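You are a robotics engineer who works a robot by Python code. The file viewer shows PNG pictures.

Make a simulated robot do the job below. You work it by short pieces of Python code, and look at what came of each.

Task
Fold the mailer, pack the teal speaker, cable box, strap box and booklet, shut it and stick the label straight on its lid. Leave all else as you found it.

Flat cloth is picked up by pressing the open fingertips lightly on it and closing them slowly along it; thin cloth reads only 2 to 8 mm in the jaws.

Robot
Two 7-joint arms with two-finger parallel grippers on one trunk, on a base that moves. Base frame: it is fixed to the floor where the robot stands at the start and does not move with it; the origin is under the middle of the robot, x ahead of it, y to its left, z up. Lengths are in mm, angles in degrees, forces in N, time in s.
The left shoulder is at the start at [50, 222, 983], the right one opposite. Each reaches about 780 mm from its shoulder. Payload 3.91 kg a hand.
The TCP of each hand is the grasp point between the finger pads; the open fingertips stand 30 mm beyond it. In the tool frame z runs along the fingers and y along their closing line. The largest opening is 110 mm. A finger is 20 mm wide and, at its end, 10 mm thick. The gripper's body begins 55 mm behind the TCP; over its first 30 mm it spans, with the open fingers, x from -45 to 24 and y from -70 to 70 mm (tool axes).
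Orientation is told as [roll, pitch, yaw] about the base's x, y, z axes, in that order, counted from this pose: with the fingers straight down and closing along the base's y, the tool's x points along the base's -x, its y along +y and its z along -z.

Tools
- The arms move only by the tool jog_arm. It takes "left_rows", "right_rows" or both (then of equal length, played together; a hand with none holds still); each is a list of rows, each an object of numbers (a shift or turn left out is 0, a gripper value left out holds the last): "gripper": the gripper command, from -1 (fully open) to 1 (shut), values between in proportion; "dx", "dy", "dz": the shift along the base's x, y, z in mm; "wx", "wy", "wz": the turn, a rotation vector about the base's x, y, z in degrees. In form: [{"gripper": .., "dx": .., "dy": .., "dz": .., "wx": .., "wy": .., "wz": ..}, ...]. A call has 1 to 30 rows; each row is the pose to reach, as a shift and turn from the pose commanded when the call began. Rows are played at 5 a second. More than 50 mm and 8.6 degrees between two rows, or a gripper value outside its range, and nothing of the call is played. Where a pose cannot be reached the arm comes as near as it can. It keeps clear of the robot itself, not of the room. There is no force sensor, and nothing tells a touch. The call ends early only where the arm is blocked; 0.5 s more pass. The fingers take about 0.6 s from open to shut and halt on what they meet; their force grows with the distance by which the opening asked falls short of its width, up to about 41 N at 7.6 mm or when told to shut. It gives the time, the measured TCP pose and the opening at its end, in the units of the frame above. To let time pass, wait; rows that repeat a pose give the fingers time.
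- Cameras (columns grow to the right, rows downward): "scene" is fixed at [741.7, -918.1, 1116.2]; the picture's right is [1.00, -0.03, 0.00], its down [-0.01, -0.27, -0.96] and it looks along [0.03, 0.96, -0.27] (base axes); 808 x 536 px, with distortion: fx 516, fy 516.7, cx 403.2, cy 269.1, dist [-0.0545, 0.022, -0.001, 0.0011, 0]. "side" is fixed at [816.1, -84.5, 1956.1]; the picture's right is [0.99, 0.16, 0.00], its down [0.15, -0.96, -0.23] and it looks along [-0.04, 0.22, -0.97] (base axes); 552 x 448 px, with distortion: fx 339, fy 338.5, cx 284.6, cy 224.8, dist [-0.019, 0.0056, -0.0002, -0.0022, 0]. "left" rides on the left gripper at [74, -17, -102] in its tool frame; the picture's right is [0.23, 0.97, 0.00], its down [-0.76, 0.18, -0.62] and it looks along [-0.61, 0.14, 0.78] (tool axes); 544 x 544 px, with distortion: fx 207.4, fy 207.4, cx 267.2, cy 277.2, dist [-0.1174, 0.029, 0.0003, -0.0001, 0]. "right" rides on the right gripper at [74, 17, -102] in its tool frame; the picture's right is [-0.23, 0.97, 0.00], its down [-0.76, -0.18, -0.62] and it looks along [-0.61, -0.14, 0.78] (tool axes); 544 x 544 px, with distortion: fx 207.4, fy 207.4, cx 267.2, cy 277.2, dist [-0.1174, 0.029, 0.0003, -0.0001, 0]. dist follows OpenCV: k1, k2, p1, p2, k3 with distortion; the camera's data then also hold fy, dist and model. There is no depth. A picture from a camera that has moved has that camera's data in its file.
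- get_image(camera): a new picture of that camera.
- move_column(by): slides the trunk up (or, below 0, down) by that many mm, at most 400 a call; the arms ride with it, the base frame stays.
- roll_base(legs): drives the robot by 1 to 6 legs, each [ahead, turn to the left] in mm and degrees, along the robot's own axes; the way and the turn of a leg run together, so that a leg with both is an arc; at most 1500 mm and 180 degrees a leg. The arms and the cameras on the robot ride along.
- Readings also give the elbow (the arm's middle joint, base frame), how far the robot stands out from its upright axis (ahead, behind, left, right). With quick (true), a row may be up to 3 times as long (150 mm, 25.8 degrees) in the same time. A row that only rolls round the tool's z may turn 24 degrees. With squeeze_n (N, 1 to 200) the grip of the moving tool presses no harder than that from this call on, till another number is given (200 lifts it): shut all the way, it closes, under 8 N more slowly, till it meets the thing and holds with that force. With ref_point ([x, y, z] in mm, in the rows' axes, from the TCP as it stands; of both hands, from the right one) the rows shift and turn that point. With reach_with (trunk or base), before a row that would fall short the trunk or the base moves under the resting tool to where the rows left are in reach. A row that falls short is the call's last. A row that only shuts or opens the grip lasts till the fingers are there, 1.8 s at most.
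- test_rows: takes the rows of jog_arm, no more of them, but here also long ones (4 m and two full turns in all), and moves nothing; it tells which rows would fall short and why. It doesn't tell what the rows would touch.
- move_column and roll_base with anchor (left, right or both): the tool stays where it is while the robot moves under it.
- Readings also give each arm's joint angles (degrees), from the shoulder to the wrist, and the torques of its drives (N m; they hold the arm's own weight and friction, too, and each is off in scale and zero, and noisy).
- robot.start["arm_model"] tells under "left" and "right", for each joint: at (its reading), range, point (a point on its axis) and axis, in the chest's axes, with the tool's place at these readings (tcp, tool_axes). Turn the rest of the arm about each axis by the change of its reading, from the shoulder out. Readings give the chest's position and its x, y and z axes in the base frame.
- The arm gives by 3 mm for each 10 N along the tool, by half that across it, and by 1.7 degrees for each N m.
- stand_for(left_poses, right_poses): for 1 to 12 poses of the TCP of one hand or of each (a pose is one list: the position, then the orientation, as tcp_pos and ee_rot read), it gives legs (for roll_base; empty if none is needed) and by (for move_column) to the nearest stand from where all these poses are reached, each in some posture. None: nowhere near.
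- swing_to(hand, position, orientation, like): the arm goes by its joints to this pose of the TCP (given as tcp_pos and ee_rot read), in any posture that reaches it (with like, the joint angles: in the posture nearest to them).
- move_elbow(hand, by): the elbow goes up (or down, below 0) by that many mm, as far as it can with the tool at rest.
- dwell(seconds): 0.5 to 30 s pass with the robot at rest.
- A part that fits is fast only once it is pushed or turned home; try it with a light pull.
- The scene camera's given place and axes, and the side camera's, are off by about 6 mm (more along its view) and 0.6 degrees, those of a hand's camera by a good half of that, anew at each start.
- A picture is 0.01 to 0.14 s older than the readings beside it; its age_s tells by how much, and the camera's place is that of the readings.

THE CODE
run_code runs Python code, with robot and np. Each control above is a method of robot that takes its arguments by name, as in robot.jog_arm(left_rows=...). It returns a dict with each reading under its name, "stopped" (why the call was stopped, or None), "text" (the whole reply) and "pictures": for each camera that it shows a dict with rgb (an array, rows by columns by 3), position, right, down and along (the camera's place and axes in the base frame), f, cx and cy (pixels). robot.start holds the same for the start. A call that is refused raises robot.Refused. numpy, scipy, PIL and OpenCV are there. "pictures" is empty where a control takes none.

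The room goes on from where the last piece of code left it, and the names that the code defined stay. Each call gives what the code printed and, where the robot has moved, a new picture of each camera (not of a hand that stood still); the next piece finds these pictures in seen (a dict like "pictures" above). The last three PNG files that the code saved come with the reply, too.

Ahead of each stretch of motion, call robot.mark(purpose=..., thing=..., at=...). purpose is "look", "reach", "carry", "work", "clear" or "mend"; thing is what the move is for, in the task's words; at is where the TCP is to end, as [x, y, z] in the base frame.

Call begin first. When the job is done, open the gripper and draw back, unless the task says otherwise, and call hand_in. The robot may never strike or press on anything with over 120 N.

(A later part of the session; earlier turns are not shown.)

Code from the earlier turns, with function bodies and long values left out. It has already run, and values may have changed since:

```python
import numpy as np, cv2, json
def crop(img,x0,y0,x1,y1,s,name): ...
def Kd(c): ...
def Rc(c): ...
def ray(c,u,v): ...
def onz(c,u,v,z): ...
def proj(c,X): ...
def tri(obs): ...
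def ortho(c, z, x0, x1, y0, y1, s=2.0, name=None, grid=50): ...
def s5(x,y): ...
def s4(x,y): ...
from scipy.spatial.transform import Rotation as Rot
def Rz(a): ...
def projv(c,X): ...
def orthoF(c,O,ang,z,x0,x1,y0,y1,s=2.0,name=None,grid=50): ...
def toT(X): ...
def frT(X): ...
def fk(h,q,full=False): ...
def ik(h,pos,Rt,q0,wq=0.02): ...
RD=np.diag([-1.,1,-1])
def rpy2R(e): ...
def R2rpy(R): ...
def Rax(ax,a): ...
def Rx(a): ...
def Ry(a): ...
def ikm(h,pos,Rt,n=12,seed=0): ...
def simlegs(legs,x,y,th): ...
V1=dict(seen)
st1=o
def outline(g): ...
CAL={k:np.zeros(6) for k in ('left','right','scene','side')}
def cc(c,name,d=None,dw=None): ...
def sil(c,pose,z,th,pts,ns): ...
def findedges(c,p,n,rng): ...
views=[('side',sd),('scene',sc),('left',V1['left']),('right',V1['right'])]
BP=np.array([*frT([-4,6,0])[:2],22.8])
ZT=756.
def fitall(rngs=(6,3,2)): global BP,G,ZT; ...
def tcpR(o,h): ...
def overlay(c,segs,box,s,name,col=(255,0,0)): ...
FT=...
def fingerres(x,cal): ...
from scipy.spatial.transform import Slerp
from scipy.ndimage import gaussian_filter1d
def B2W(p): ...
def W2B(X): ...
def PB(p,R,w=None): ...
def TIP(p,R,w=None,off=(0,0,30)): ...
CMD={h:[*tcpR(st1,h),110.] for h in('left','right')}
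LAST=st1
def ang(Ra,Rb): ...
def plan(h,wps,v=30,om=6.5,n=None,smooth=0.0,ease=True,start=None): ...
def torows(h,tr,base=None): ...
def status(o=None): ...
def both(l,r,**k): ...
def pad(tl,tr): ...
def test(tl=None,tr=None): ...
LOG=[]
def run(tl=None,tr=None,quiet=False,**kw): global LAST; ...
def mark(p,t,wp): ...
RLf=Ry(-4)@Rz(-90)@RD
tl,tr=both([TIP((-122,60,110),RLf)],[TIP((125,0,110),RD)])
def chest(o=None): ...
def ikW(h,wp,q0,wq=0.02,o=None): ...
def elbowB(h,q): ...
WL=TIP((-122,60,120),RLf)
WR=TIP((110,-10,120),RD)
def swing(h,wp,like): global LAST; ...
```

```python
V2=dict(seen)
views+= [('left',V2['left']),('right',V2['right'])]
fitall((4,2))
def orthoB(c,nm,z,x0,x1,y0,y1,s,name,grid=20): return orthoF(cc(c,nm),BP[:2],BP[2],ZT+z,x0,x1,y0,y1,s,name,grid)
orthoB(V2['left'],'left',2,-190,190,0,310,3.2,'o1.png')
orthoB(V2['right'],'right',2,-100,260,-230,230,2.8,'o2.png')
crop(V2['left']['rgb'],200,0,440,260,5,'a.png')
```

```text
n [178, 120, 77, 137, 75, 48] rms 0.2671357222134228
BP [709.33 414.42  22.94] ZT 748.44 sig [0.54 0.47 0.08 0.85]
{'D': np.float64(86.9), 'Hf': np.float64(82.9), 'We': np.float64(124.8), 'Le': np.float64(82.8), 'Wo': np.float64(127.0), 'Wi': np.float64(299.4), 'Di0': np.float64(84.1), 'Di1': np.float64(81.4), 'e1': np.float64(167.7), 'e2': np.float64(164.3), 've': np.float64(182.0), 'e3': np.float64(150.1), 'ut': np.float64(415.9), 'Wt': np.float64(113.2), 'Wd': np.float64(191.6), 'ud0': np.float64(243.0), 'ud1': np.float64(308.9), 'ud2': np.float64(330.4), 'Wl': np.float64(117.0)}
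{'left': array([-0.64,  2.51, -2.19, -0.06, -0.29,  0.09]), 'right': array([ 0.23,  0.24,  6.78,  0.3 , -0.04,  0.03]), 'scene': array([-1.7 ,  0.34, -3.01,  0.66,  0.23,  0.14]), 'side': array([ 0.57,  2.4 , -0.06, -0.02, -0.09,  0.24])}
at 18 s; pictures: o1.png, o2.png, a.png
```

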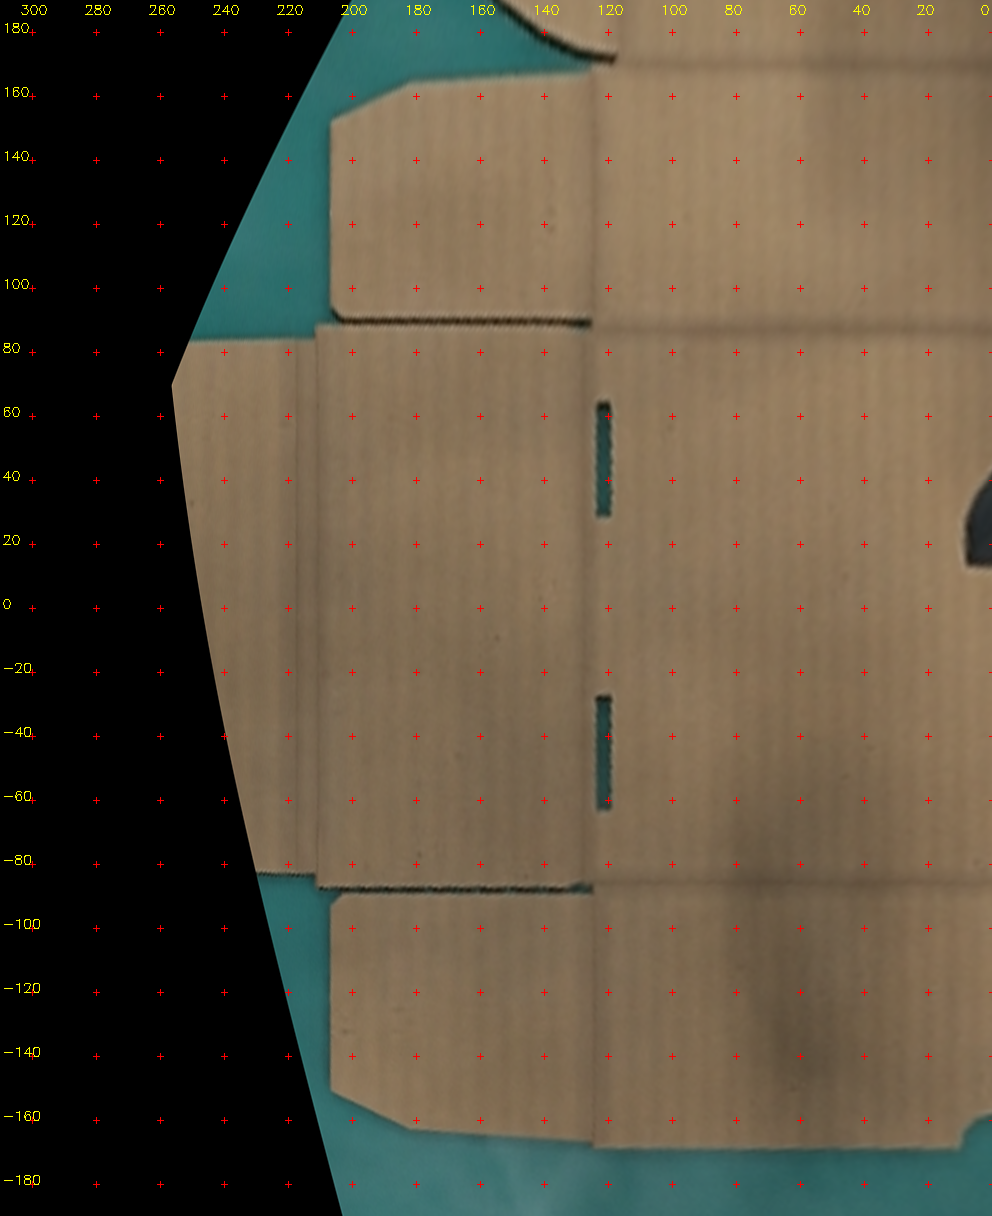

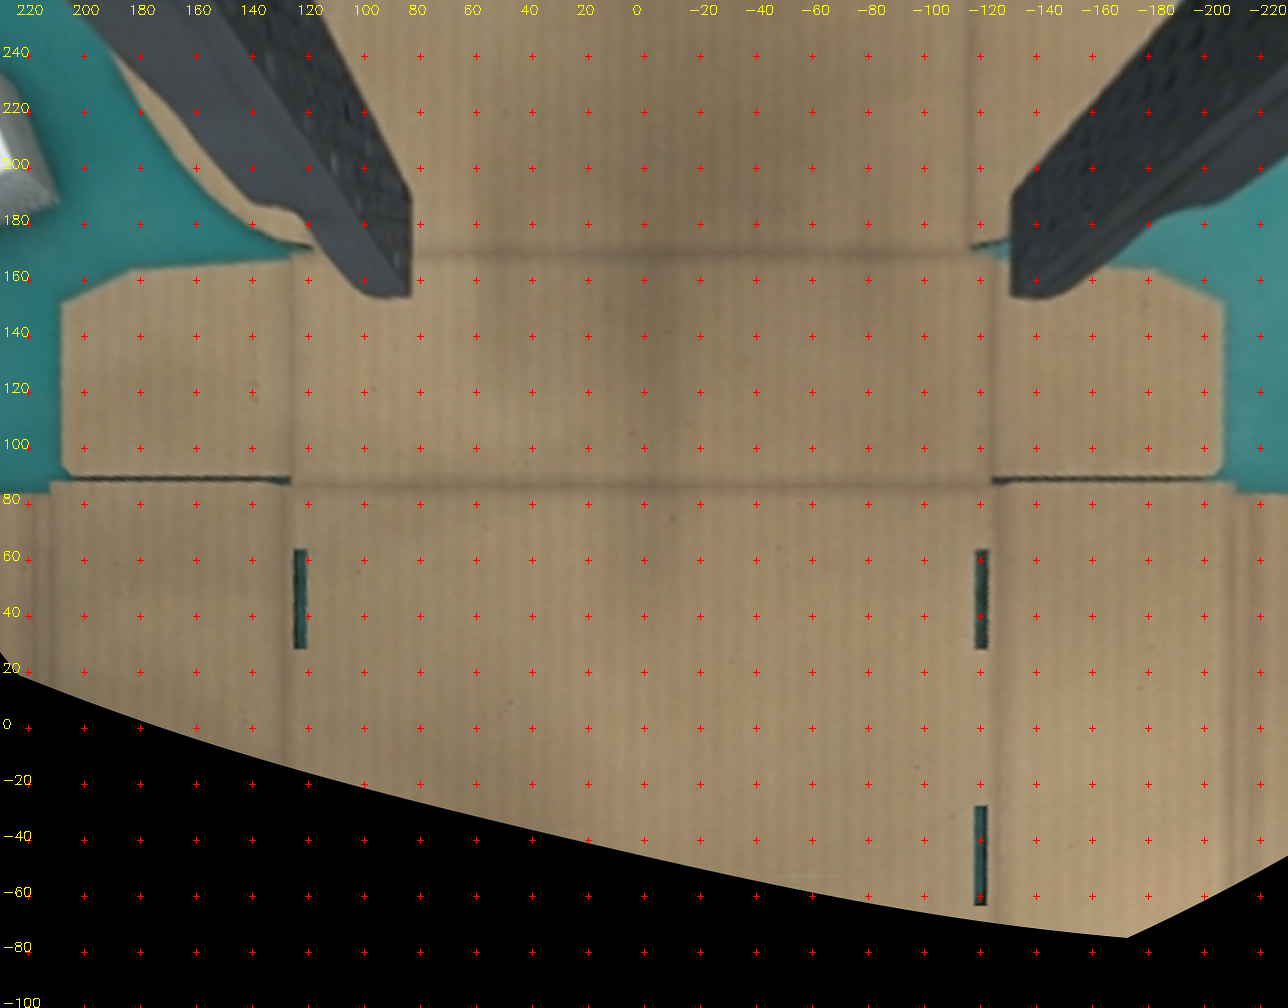

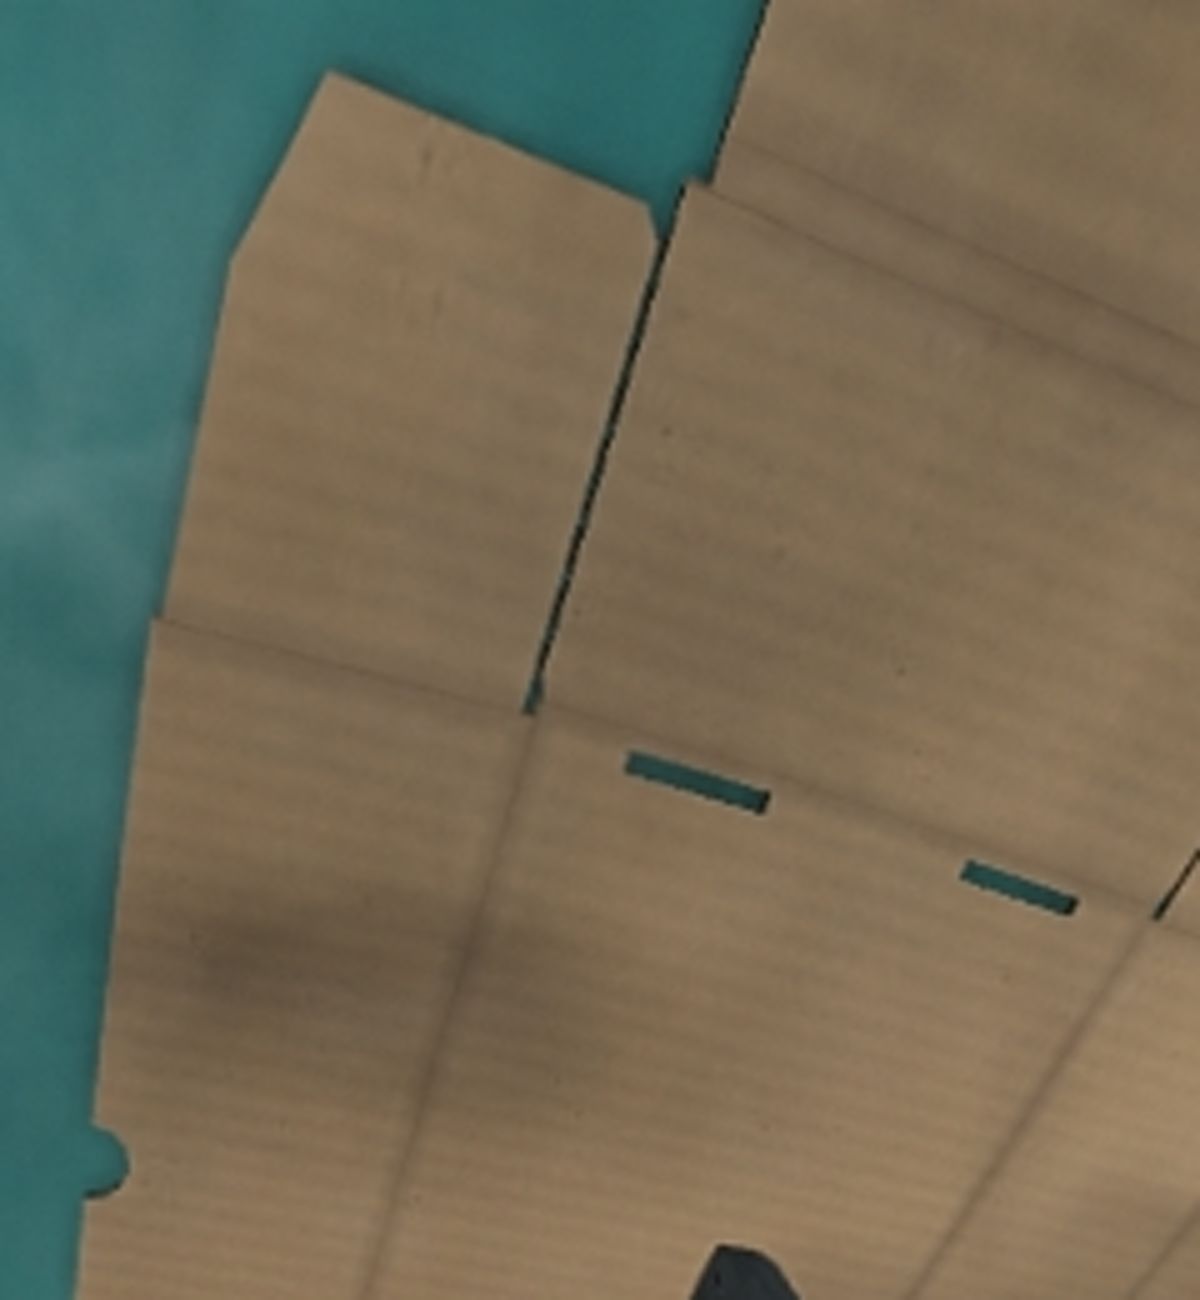

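```python
CMD['right'][0]=CMD['right'][0]+Rz(BP[2])@np.array([-1.6,-1.1,0.7])
RLf=Ry(-2.5)@Rz(-90)@RD
OUT=(0,-55,30)
l=[TIP((-173,50,5),RLf,110,OUT)]
r=[TIP((120,-10,6),RD,110)]
tl,tr=both(l,r,v=25)
test(tl,tr)
mark('reach','mailer front wall',l[-1])
run(tl,tr)
V3={h:robot.get_image(camera=h)['pictures'][h] for h in('left','right')}
views+=[('left',V3['left']),('right',V3['right'])]
fitall((4,2));status()
```

```text
TEST every row is in reach
L B [-117.9   49.9   36.3] err [ 1.4 -0.1 -1.1] [ 0.2 -0.  -0. ] w 109.8 q [ 52  25 -88 109  51 -87  -8] T [10.73, 0.1, 5.41, 3.32, 0.2, 0.0, -0.08]
R B [121.9  -9.9  35.6] err [ 1.9  0.1 -0.4] [ 0.2  0.2 -0.1] w 110.1 q [  70  -14  -91   14  -98   72 -149] T [10.51, -2.66, 1.41, 1.44, 0.12, -0.05, -0.08]
["left joints allow a turn about the tool's z of: [180.0, -220.0]", "right joints allow a turn about the tool's z of: [320.0, -20.0]"]
n [178, 120, 77, 138, 75, 48, 20, 27] rms 0.27335368366193397
BP [709.01 414.39  22.94] ZT 748.55 sig [0.45 0.43 0.08 0.74]
{'D': np.float64(86.8), 'Hf': np.float64(82.8), 'We': np.float64(124.7), 'Le': np.float64(82.7), 'Wo': np.float64(127.0), 'Wi': np.float64(299.2), 'Di0': np.float64(83.9), 'Di1': np.float64(81.3), 'e1': np.float64(167.5), 'e2': np.float64(164.1), 've': np.float64(182.0), 'e3': np.float64(150.0), 'ut': np.float64(415.5), 'Wt': np.float64(113.0), 'Wd': np.float64(191.5), 'ud0': np.float64(243.0), 'ud1': np.float64(308.5), 'ud2': np.float64(330.0), 'Wl': np.float64(117.0)}
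{'left': array([-0.83,  2.46, -2.19, -0.07, -0.3 ,  0.09]), 'right': array([ 0.21,  0.48,  7.04,  0.24, -0.06,  0.02]), 'scene': array([-1.8 ,  0.31, -1.73,  0.66,  0.24,  0.14]), 'side': array([ 0.67,  2.61,  1.18, -0.04, -0.08,  0.24])}
L B [-117.6   49.8   36.1] err [ 1.4 -0.1 -1.1] [ 0.2 -0.  -0. ] w 109.8 q [ 52  25 -88 109  51 -87  -8] T [10.73, 0.1, 5.41, 3.32, 0.2, 0.0, -0.08]
R B [122.2 -10.   35.4] err [ 1.9  0.1 -0.4] [ 0.2  0.2 -0.1] w 110.1 q [  70  -14  -91   14  -98   72 -149] T [10.51, -2.66, 1.41, 1.44, 0.12, -0.05, -0.08]
["left joints allow a turn about the tool's z of: [180.0, -220.0]", "right joints allow a turn about the tool's z of: [320.0, -20.0]"]
at 20 s; pictures: scene, right, left, side
```

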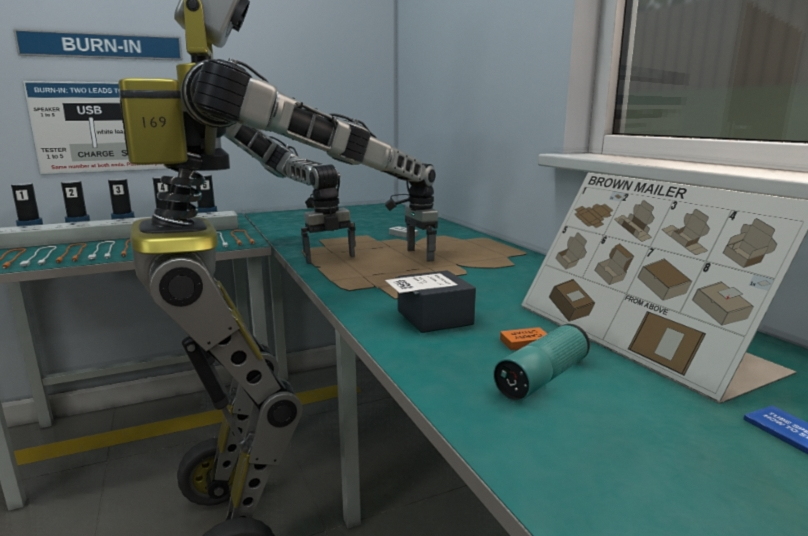

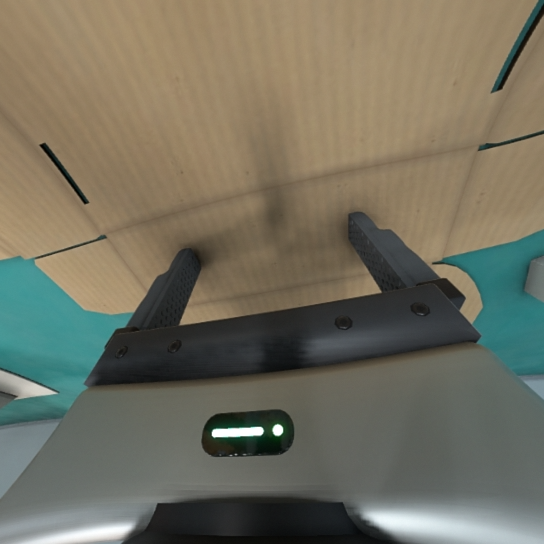

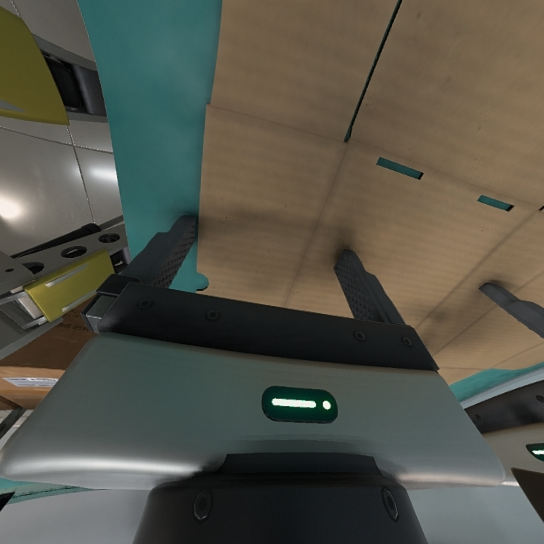

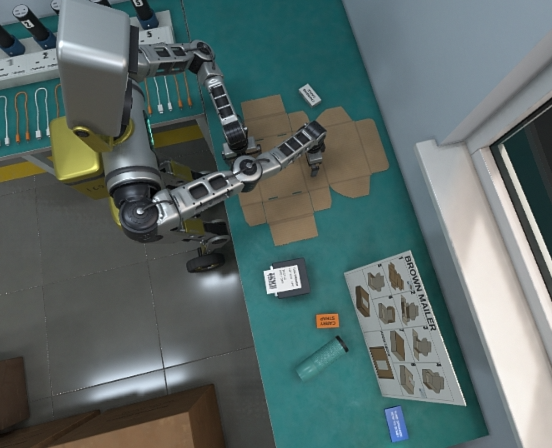

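```python
l=[TIP((-174,50,-1.0),RLf,110,OUT)]
r=[TIP((80,-10,6),RD,110),TIP((76,-10,-2.5),RD,110)]
tl,tr=both(l,r,v=10)
mark('work','mailer floor held down',r[-1])
run(tl,tr)
print(LAST['chest position'])
```

```text
L B [-120.4   50.5   33.7] err [-0.1  0.5  2.4] [ 0.1  0.2 -0. ] w 109.9 q [ 52  25 -88 108  51 -87  -8] T [8.34, -0.5, 3.75, 1.88, 0.18, 0.27, -0.13]
R B [82.7 -8.  33.4] err [6.7 2.  5.9] [-0.  -0.5 -0.1] w 110.0 q [  70    1  -94   47 -103   72 -129] T [3.8, -0.89, 0.57, 2.25, 0.72, 0.58, 0.01]
["left joints allow a turn about the tool's z of: [180.0, -220.0]", "right joints allow a turn about the tool's z of: [310.0, -40.0]"]
[303.9, 233.7, 1167.6]
at 21 s; pictures: scene, right, side
```

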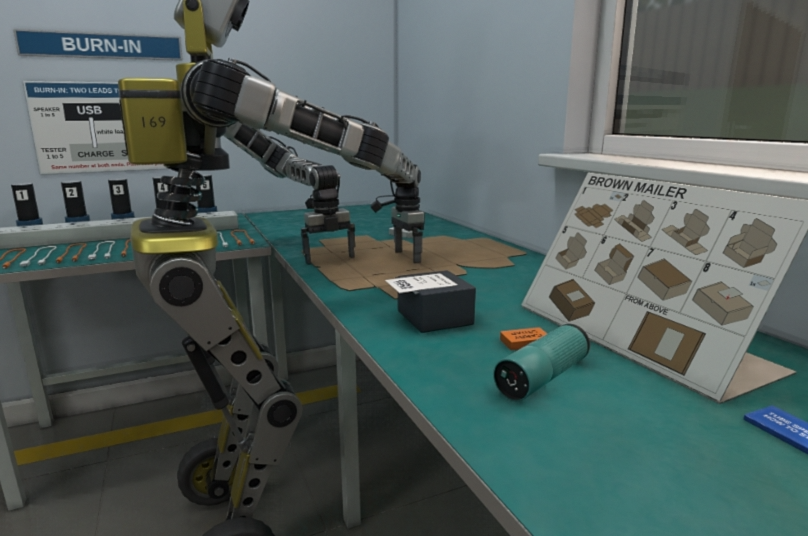

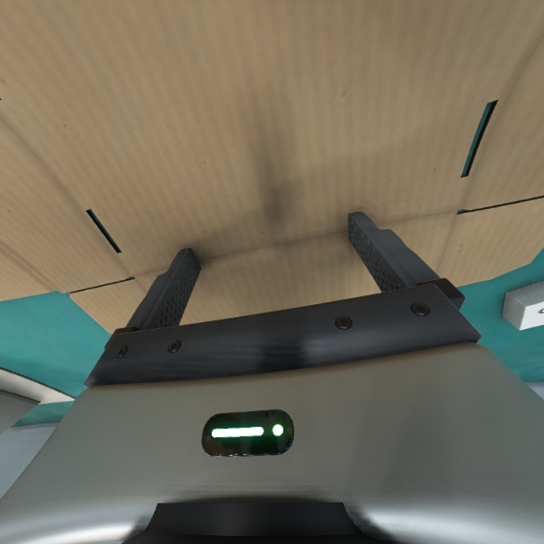

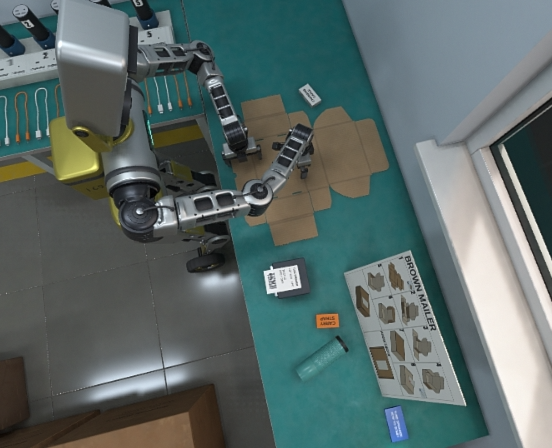

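```python
ZT=749.8
l=TIP((-174,50,-0.3),RLf,110,OUT)
tl=[l,(l[0],l[1],0.)]
mark('work','mailer front wall',l)
run(tl,None,squeeze_n=4)
c=robot.get_image(camera='left')['pictures']['left'];crop(c['rgb'],120,150,400,330,4,'a.png')
```

```text
L B [-124.    48.7   31.5] err [-3.7 -1.3 -0.6] [-0.3  0.7 -0.1] w 93.2 q [ 52  26 -88 109  51 -87  -8] T [13.16, 0.79, 6.87, 1.55, -1.19, 0.05, -0.15]
R B [82.7 -8.  32.2] err [6.7 2.  5.9] [-0.  -0.6 -0.1] w 110.0 q [  70    1  -94   48 -103   72 -129] T [4.2, -1.41, 0.78, 2.1, 0.78, 0.87, -0.03]
["left joints allow a turn about the tool's z of: [180.0, -220.0]"]
at 27 s; pictures: scene, left, side, a.png
```

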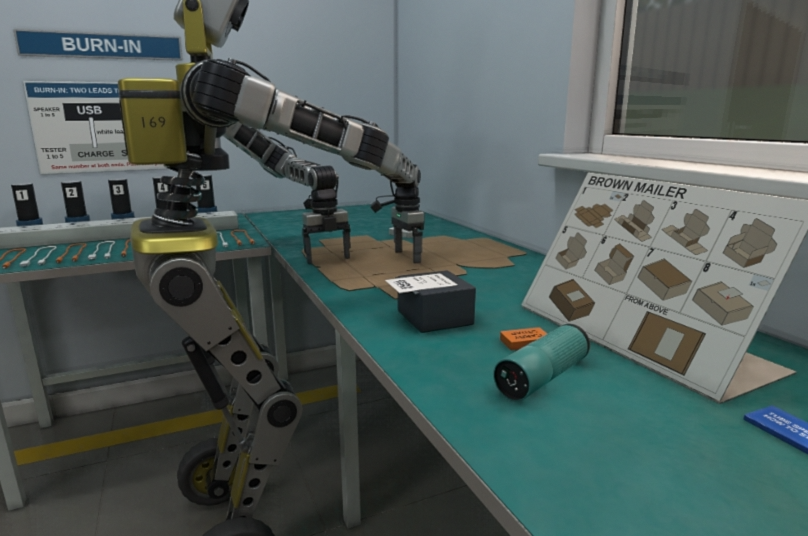

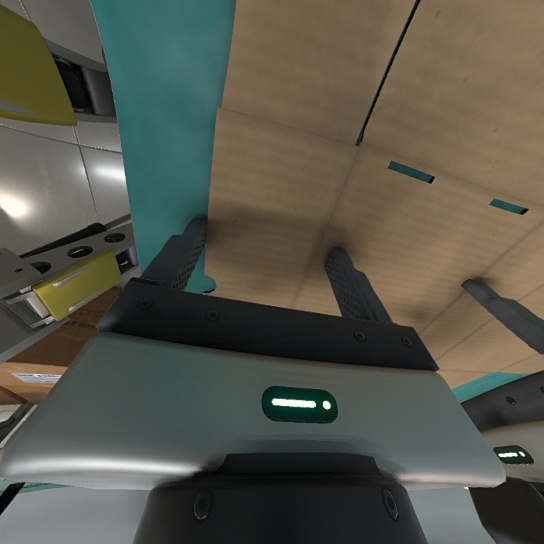

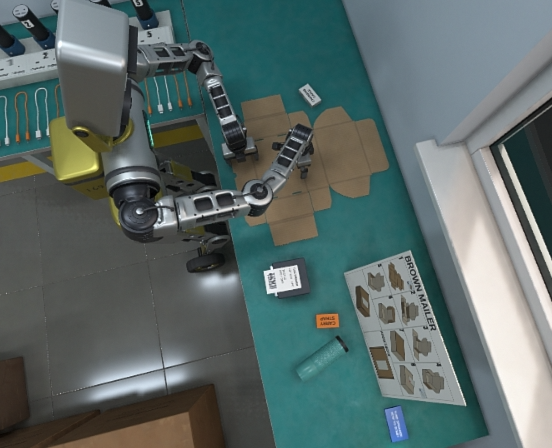

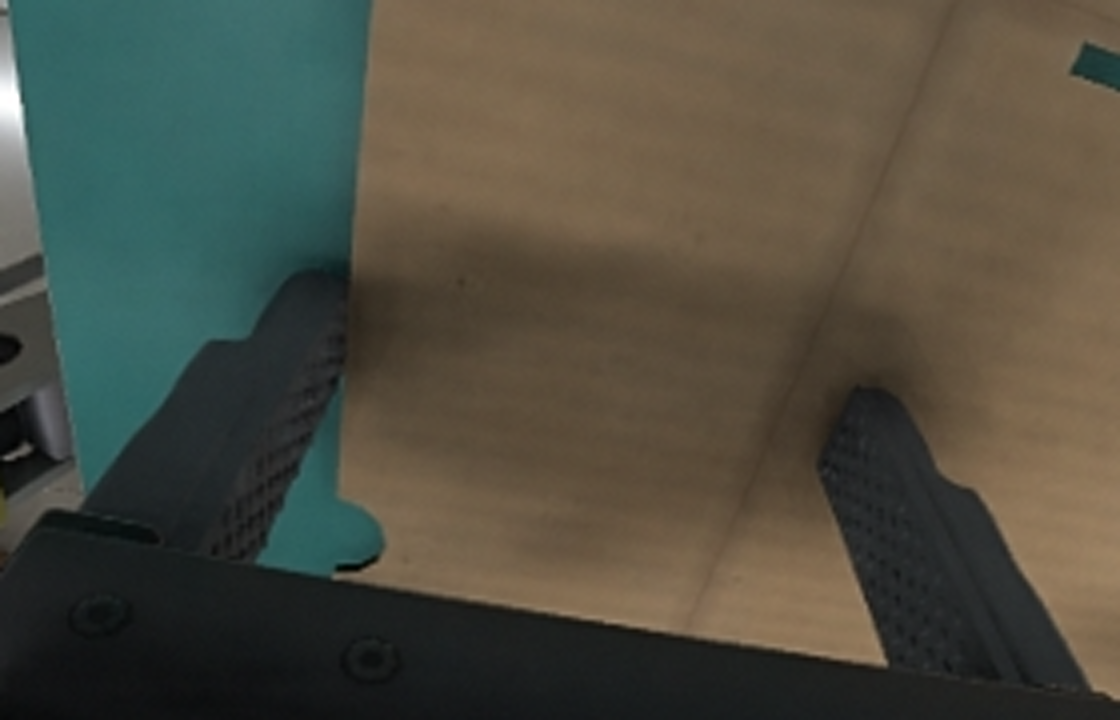

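```python
p,R,_=CMD['left']
tl=[(p+[0,0,z],R,0.) for z in (2,5,10,16,23,30,35)]
mark('work','mailer front wall',tl[-1])
run(tl,None)
```

```text
L B [-120.3   49.4   67.4] err [ 0.1 -0.6  0.3] [-0.1 -0.2 -0.1] w 80.0 q [ 55  26 -86 113  54 -91  -7] T [11.65, -0.8, 5.51, 2.59, 0.17, 0.0, -0.13]
R B [82.6 -8.1 32.2] err [6.6 1.9 5.9] [-0.  -0.5 -0.1] w 109.8 q [  70    2  -94   48 -103   72 -129] T [4.18, -1.24, 0.78, 1.98, 0.75, 0.61, -0.03]
["left joints allow a turn about the tool's z of: [180.0, -210.0]"]
at 30 s; pictures: scene, left, side
```

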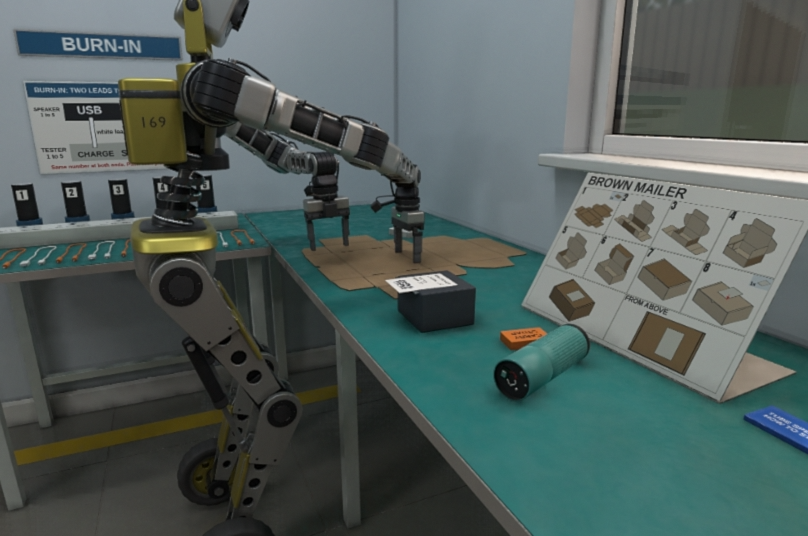

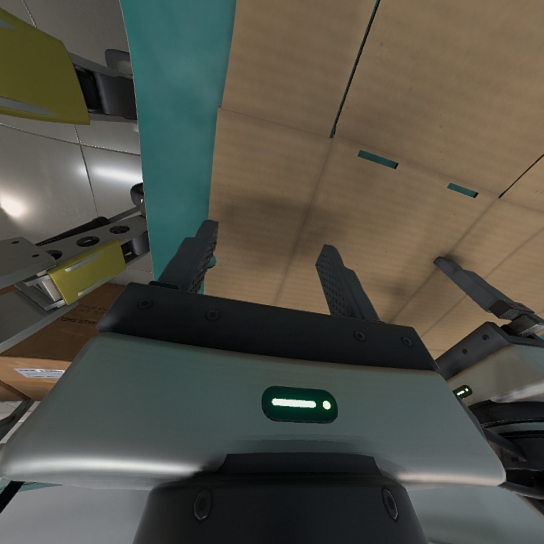

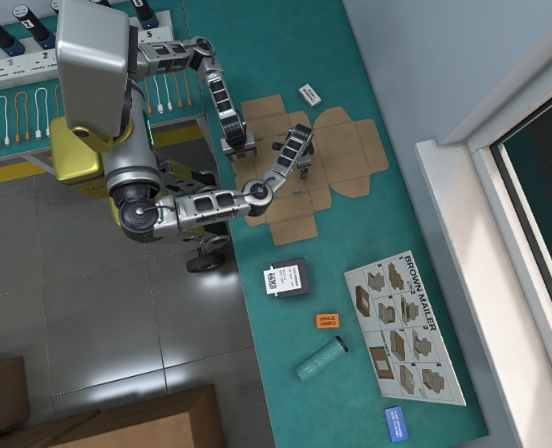

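```python
orthoB(seen['left'],'left',2,-200,100,-40,240,3.2,'o1.png')
crop(seen['scene']['rgb'],280,180,460,310,6,'a.png')
o=robot.get_image(camera='left');print(o['text'])
```

```text
taken
at 32 s; pictures: o1.png, a.png
```

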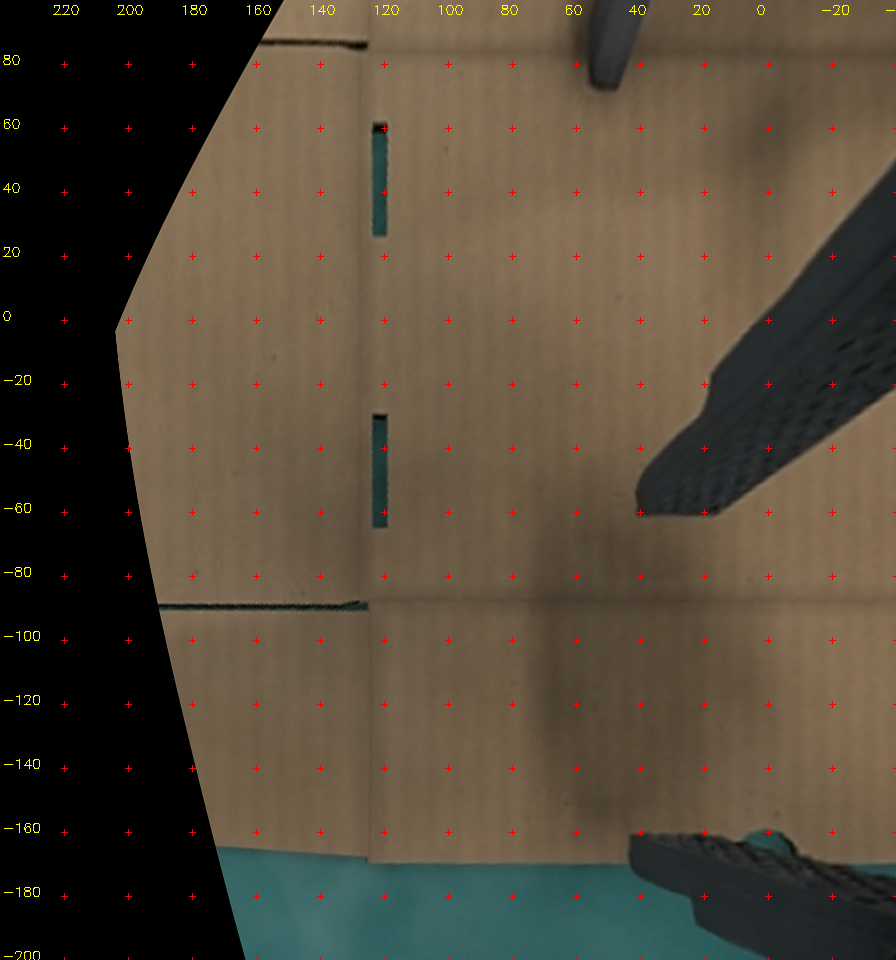

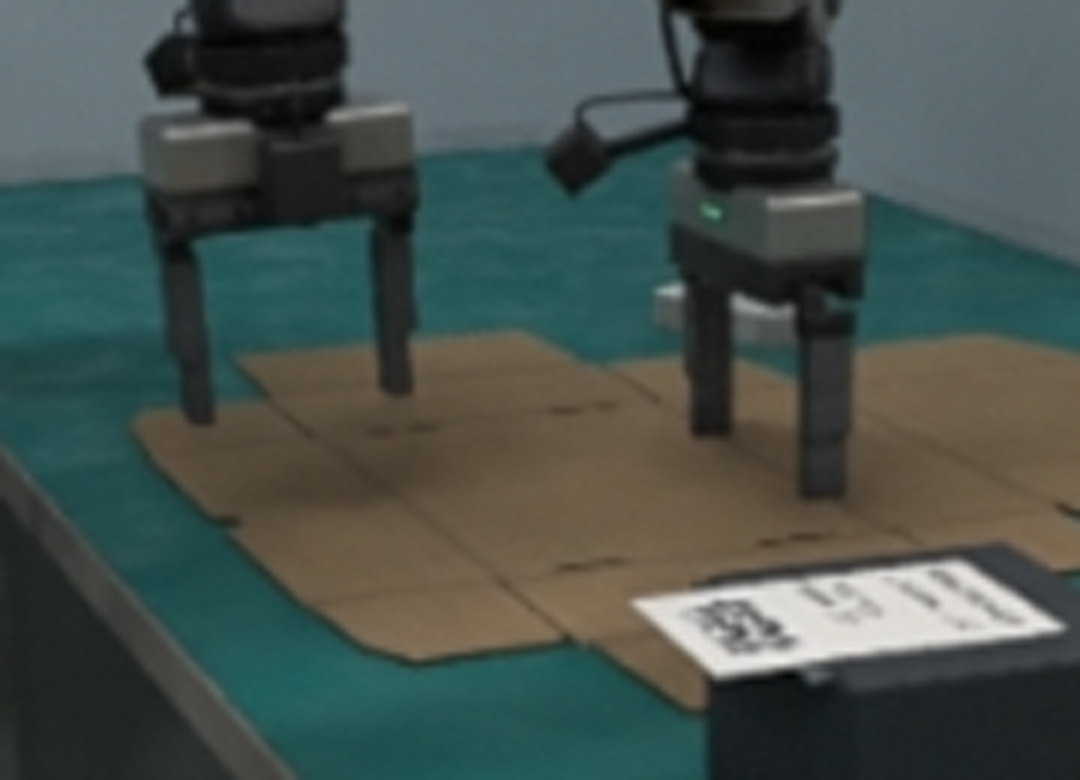

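```python
def fw(tilt): return Ry(-tilt)@Rz(-90)@RD
UF=-87.3;HF=82.7
def fwp(th,pre,tilt,w=70,dz=0):
    r=HF-pre;t=np.radians(th)
    return TIP((UF-r*np.cos(t),50,HF*np.sin(t)+dz),fw(tilt),w,(0,-w/2,30))
a=[TIP((-176,50,12),fw(3),70,(0,-35,30)),TIP((-175,50,-0.5),fw(3),70,(0,-35,30))]
tl=plan('left',a,v=12)
tl+=[fwp(0,0,3,dz=-0.5),fwp(0,4,3,dz=-0.4),fwp(0,4,3,dz=-0.4),fwp(1.5,4,3),fwp(3.5,4,3),fwp(6,4,3)]
mark('mend','mailer front wall',tl[-1])
run(tl,None,squeeze_n=200)
c=robot.get_image(camera='left')['pictures']['left'];crop(c['rgb'],120,150,400,330,4,'a.png')
c=robot.get_image(camera='scene')['pictures']['scene'];crop(c['rgb'],280,180,460,310,6,'b.png')
```

```text
L B [-135.    50.1   38.7] err [-2.8  0.1 -1.7] [0.1 0.6 0.1] w 70.2 q [ 52  26 -88 112  50 -89  -6] T [13.73, 0.45, 7.44, 2.33, -1.08, 0.09, -0.07]
R B [82.6 -8.1 32.3] err [6.6 1.9 6. ] [-0.  -0.5 -0.1] w 109.8 q [  70    1  -94   48 -103   72 -129] T [4.19, -1.87, 0.95, 1.65, 0.81, 0.77, -0.05]
["left joints allow a turn about the tool's z of: [190.0, -220.0]"]
at 34 s; pictures: scene, left, side, a.png, b.png
```

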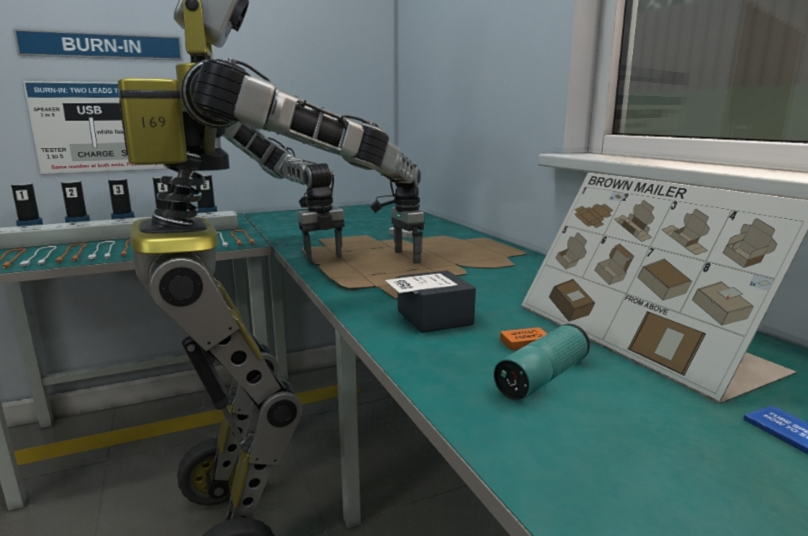

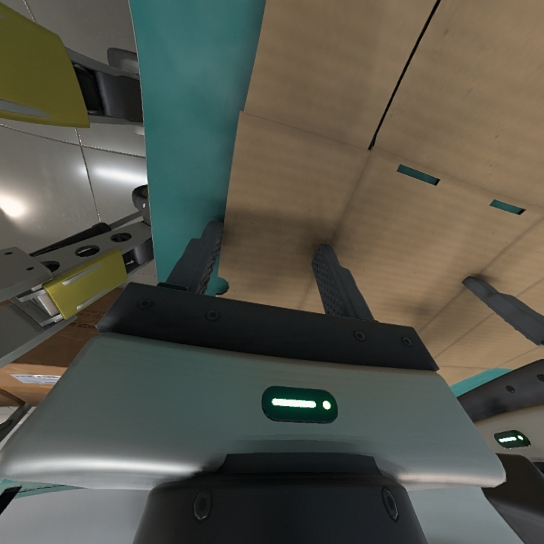

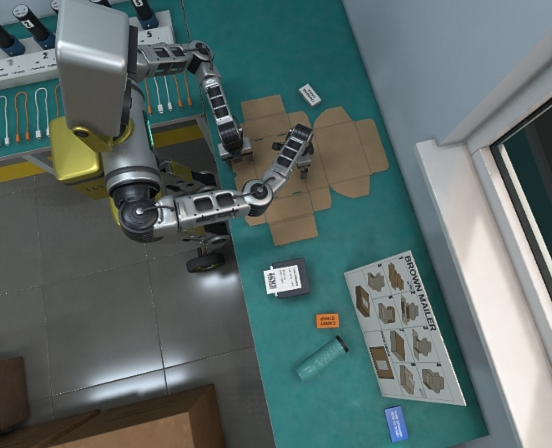

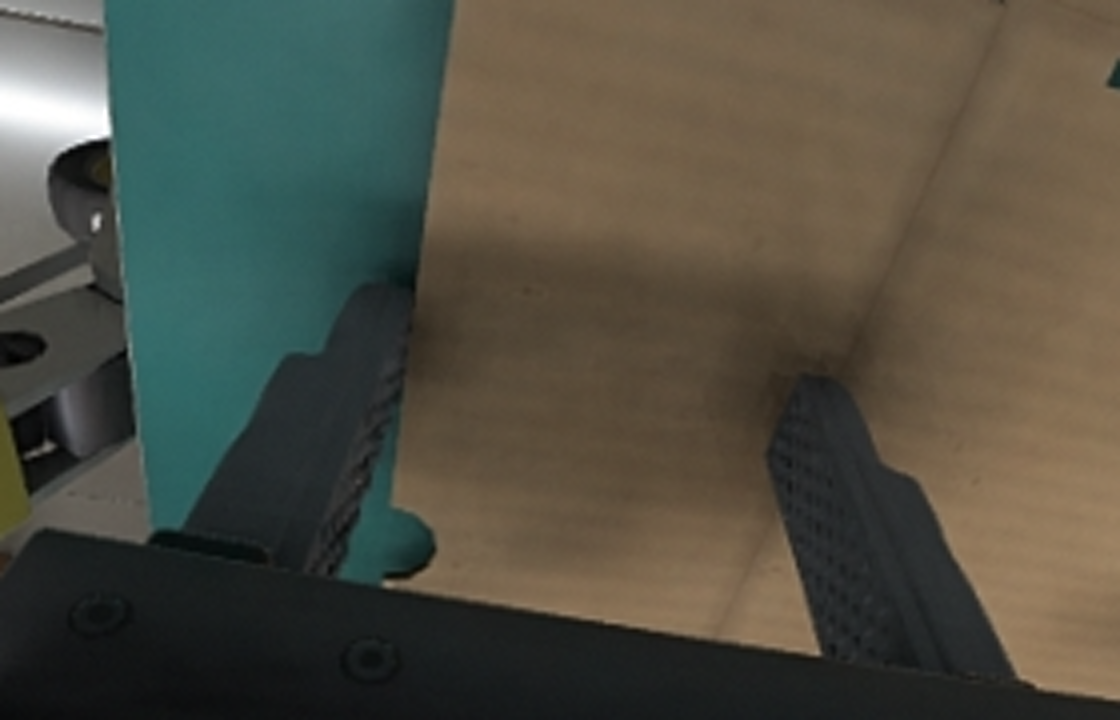

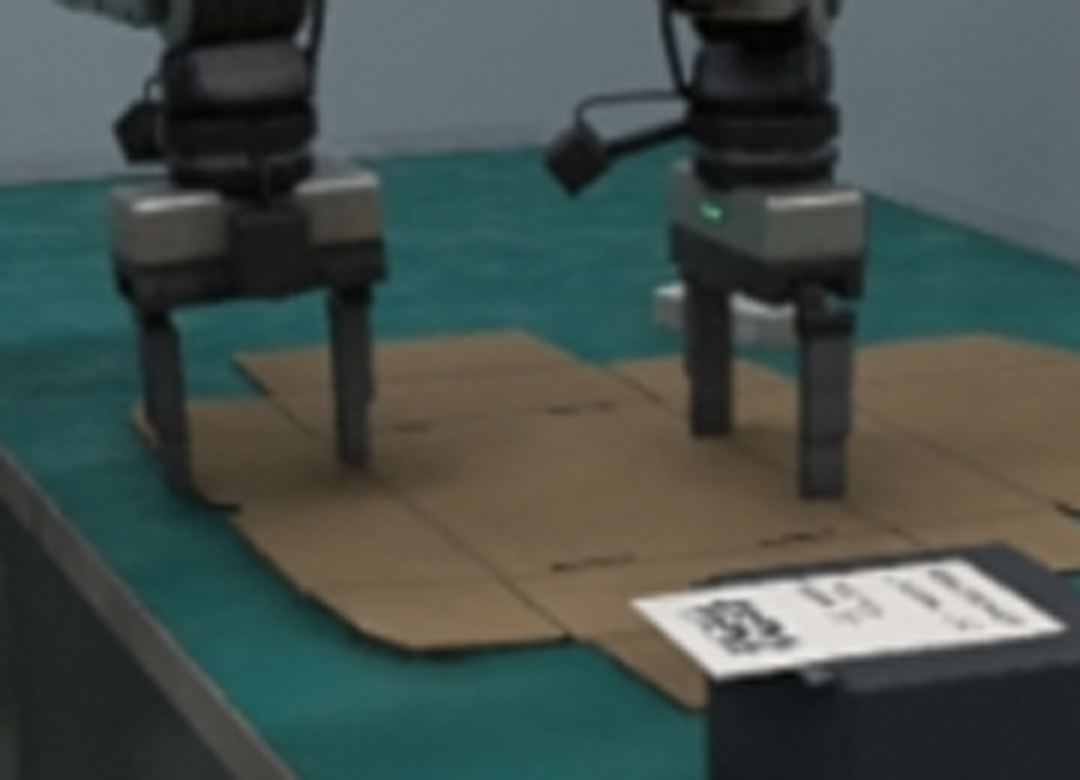

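```python
def fwr(th,pre,tilt,w=70):
    r=HF-pre;t=np.radians(th)
    return TIP((UF-r*np.cos(t),50,r*np.sin(t)),fw(tilt),w,(0,-w/2,30))
ths=[9,13,18,24,30,36,42,48,54,60,66,72,77,80]
tl=[fwr(t,4-1.3*t/80,3-3*t/80) for t in ths]
test(tl)
mark('work','mailer front wall',tl[-1])
run(tl,None)
def snap(nm,box=None,s=4,name=None):
    c=robot.get_image(camera=nm)['pictures'][nm]
    if box: crop(c['rgb'],*box,s,name or nm+'_z.png')
    return c
snap('scene',(280,150,490,310),5)
```

```text
TEST every row is in reach
L B [-66.3  51.1 108.3] err [-0.1  1.1 -0.5] [ 0.1 -0.1  0.1] w 69.6 q [ 61  24 -79 104  64 -95 -15] T [12.92, -0.76, 6.09, 2.34, 0.24, 0.05, -0.09]
R B [82.3 -8.2 32.2] err [6.3 1.8 5.9] [-0.1 -0.4 -0.4] w 109.8 q [  70    2  -94   48 -102   73 -129] T [4.41, -2.77, 0.99, 2.1, 0.63, 0.24, -0.12]
["left joints allow a turn about the tool's z of: [160.0, -200.0]"]
at 38 s; pictures: scene, left, side, scene_z.png
```

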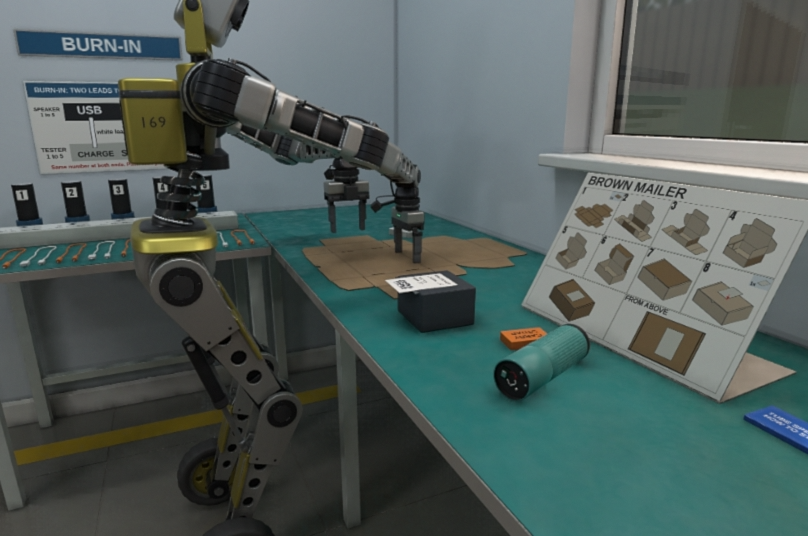

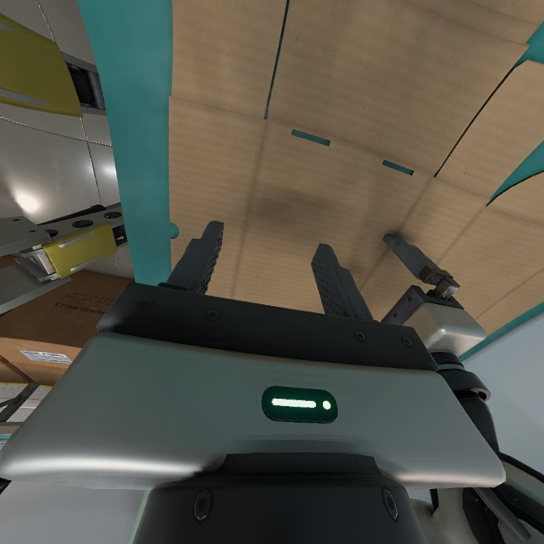

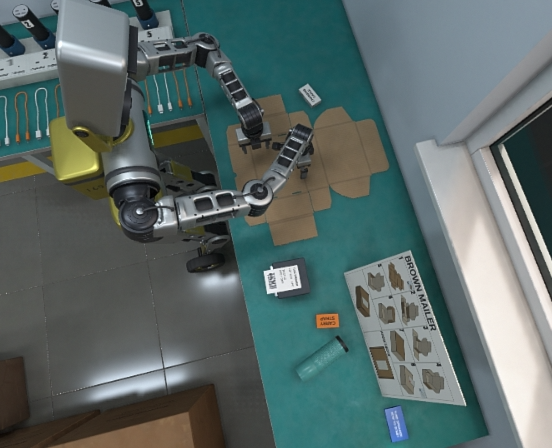

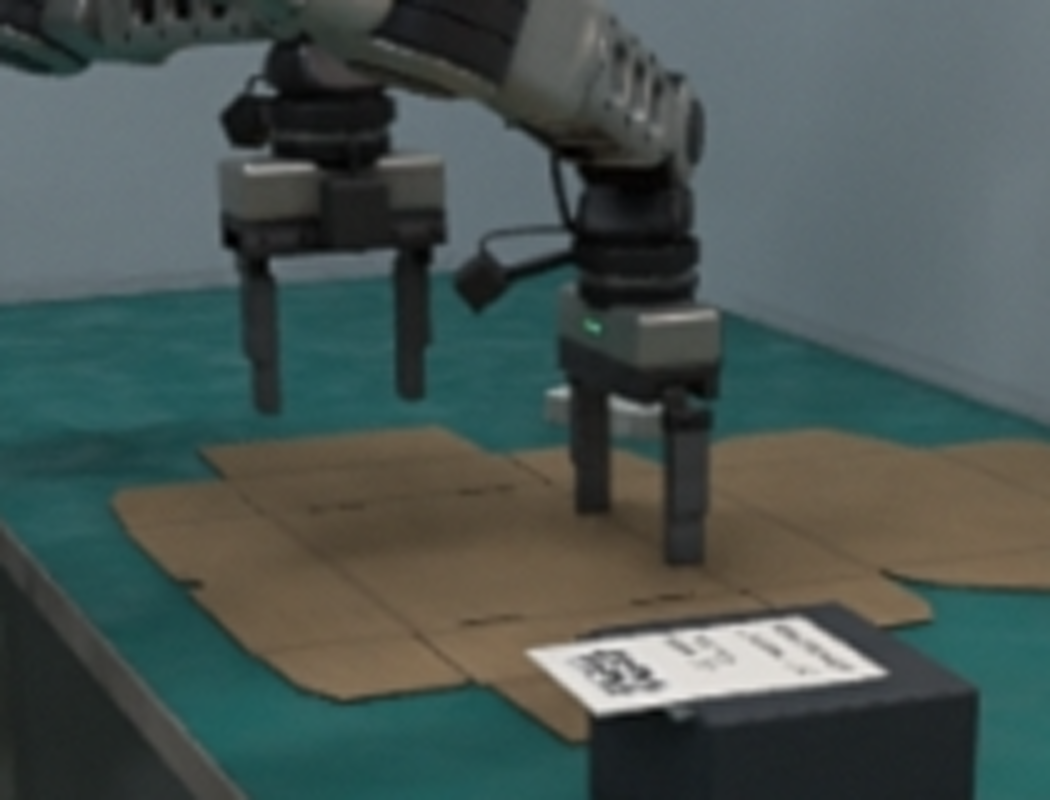

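```python
V4=dict(seen)
orthoB(V4['left'],'left',2,-200,200,-40,240,2.8,'o1.png')
cR=snap('right');orthoB(cR,'right',2,-20,200,-150,150,3.5,'o2.png')
crop(V4['left']['rgb'],190,200,360,310,7,'a.png')
for o_,cm in LOG[-5:]: print(o_['clock'])
```

```text
21.4
26.7
29.4
34.5
37.5
at 38 s; pictures: o1.png, o2.png, a.png
```

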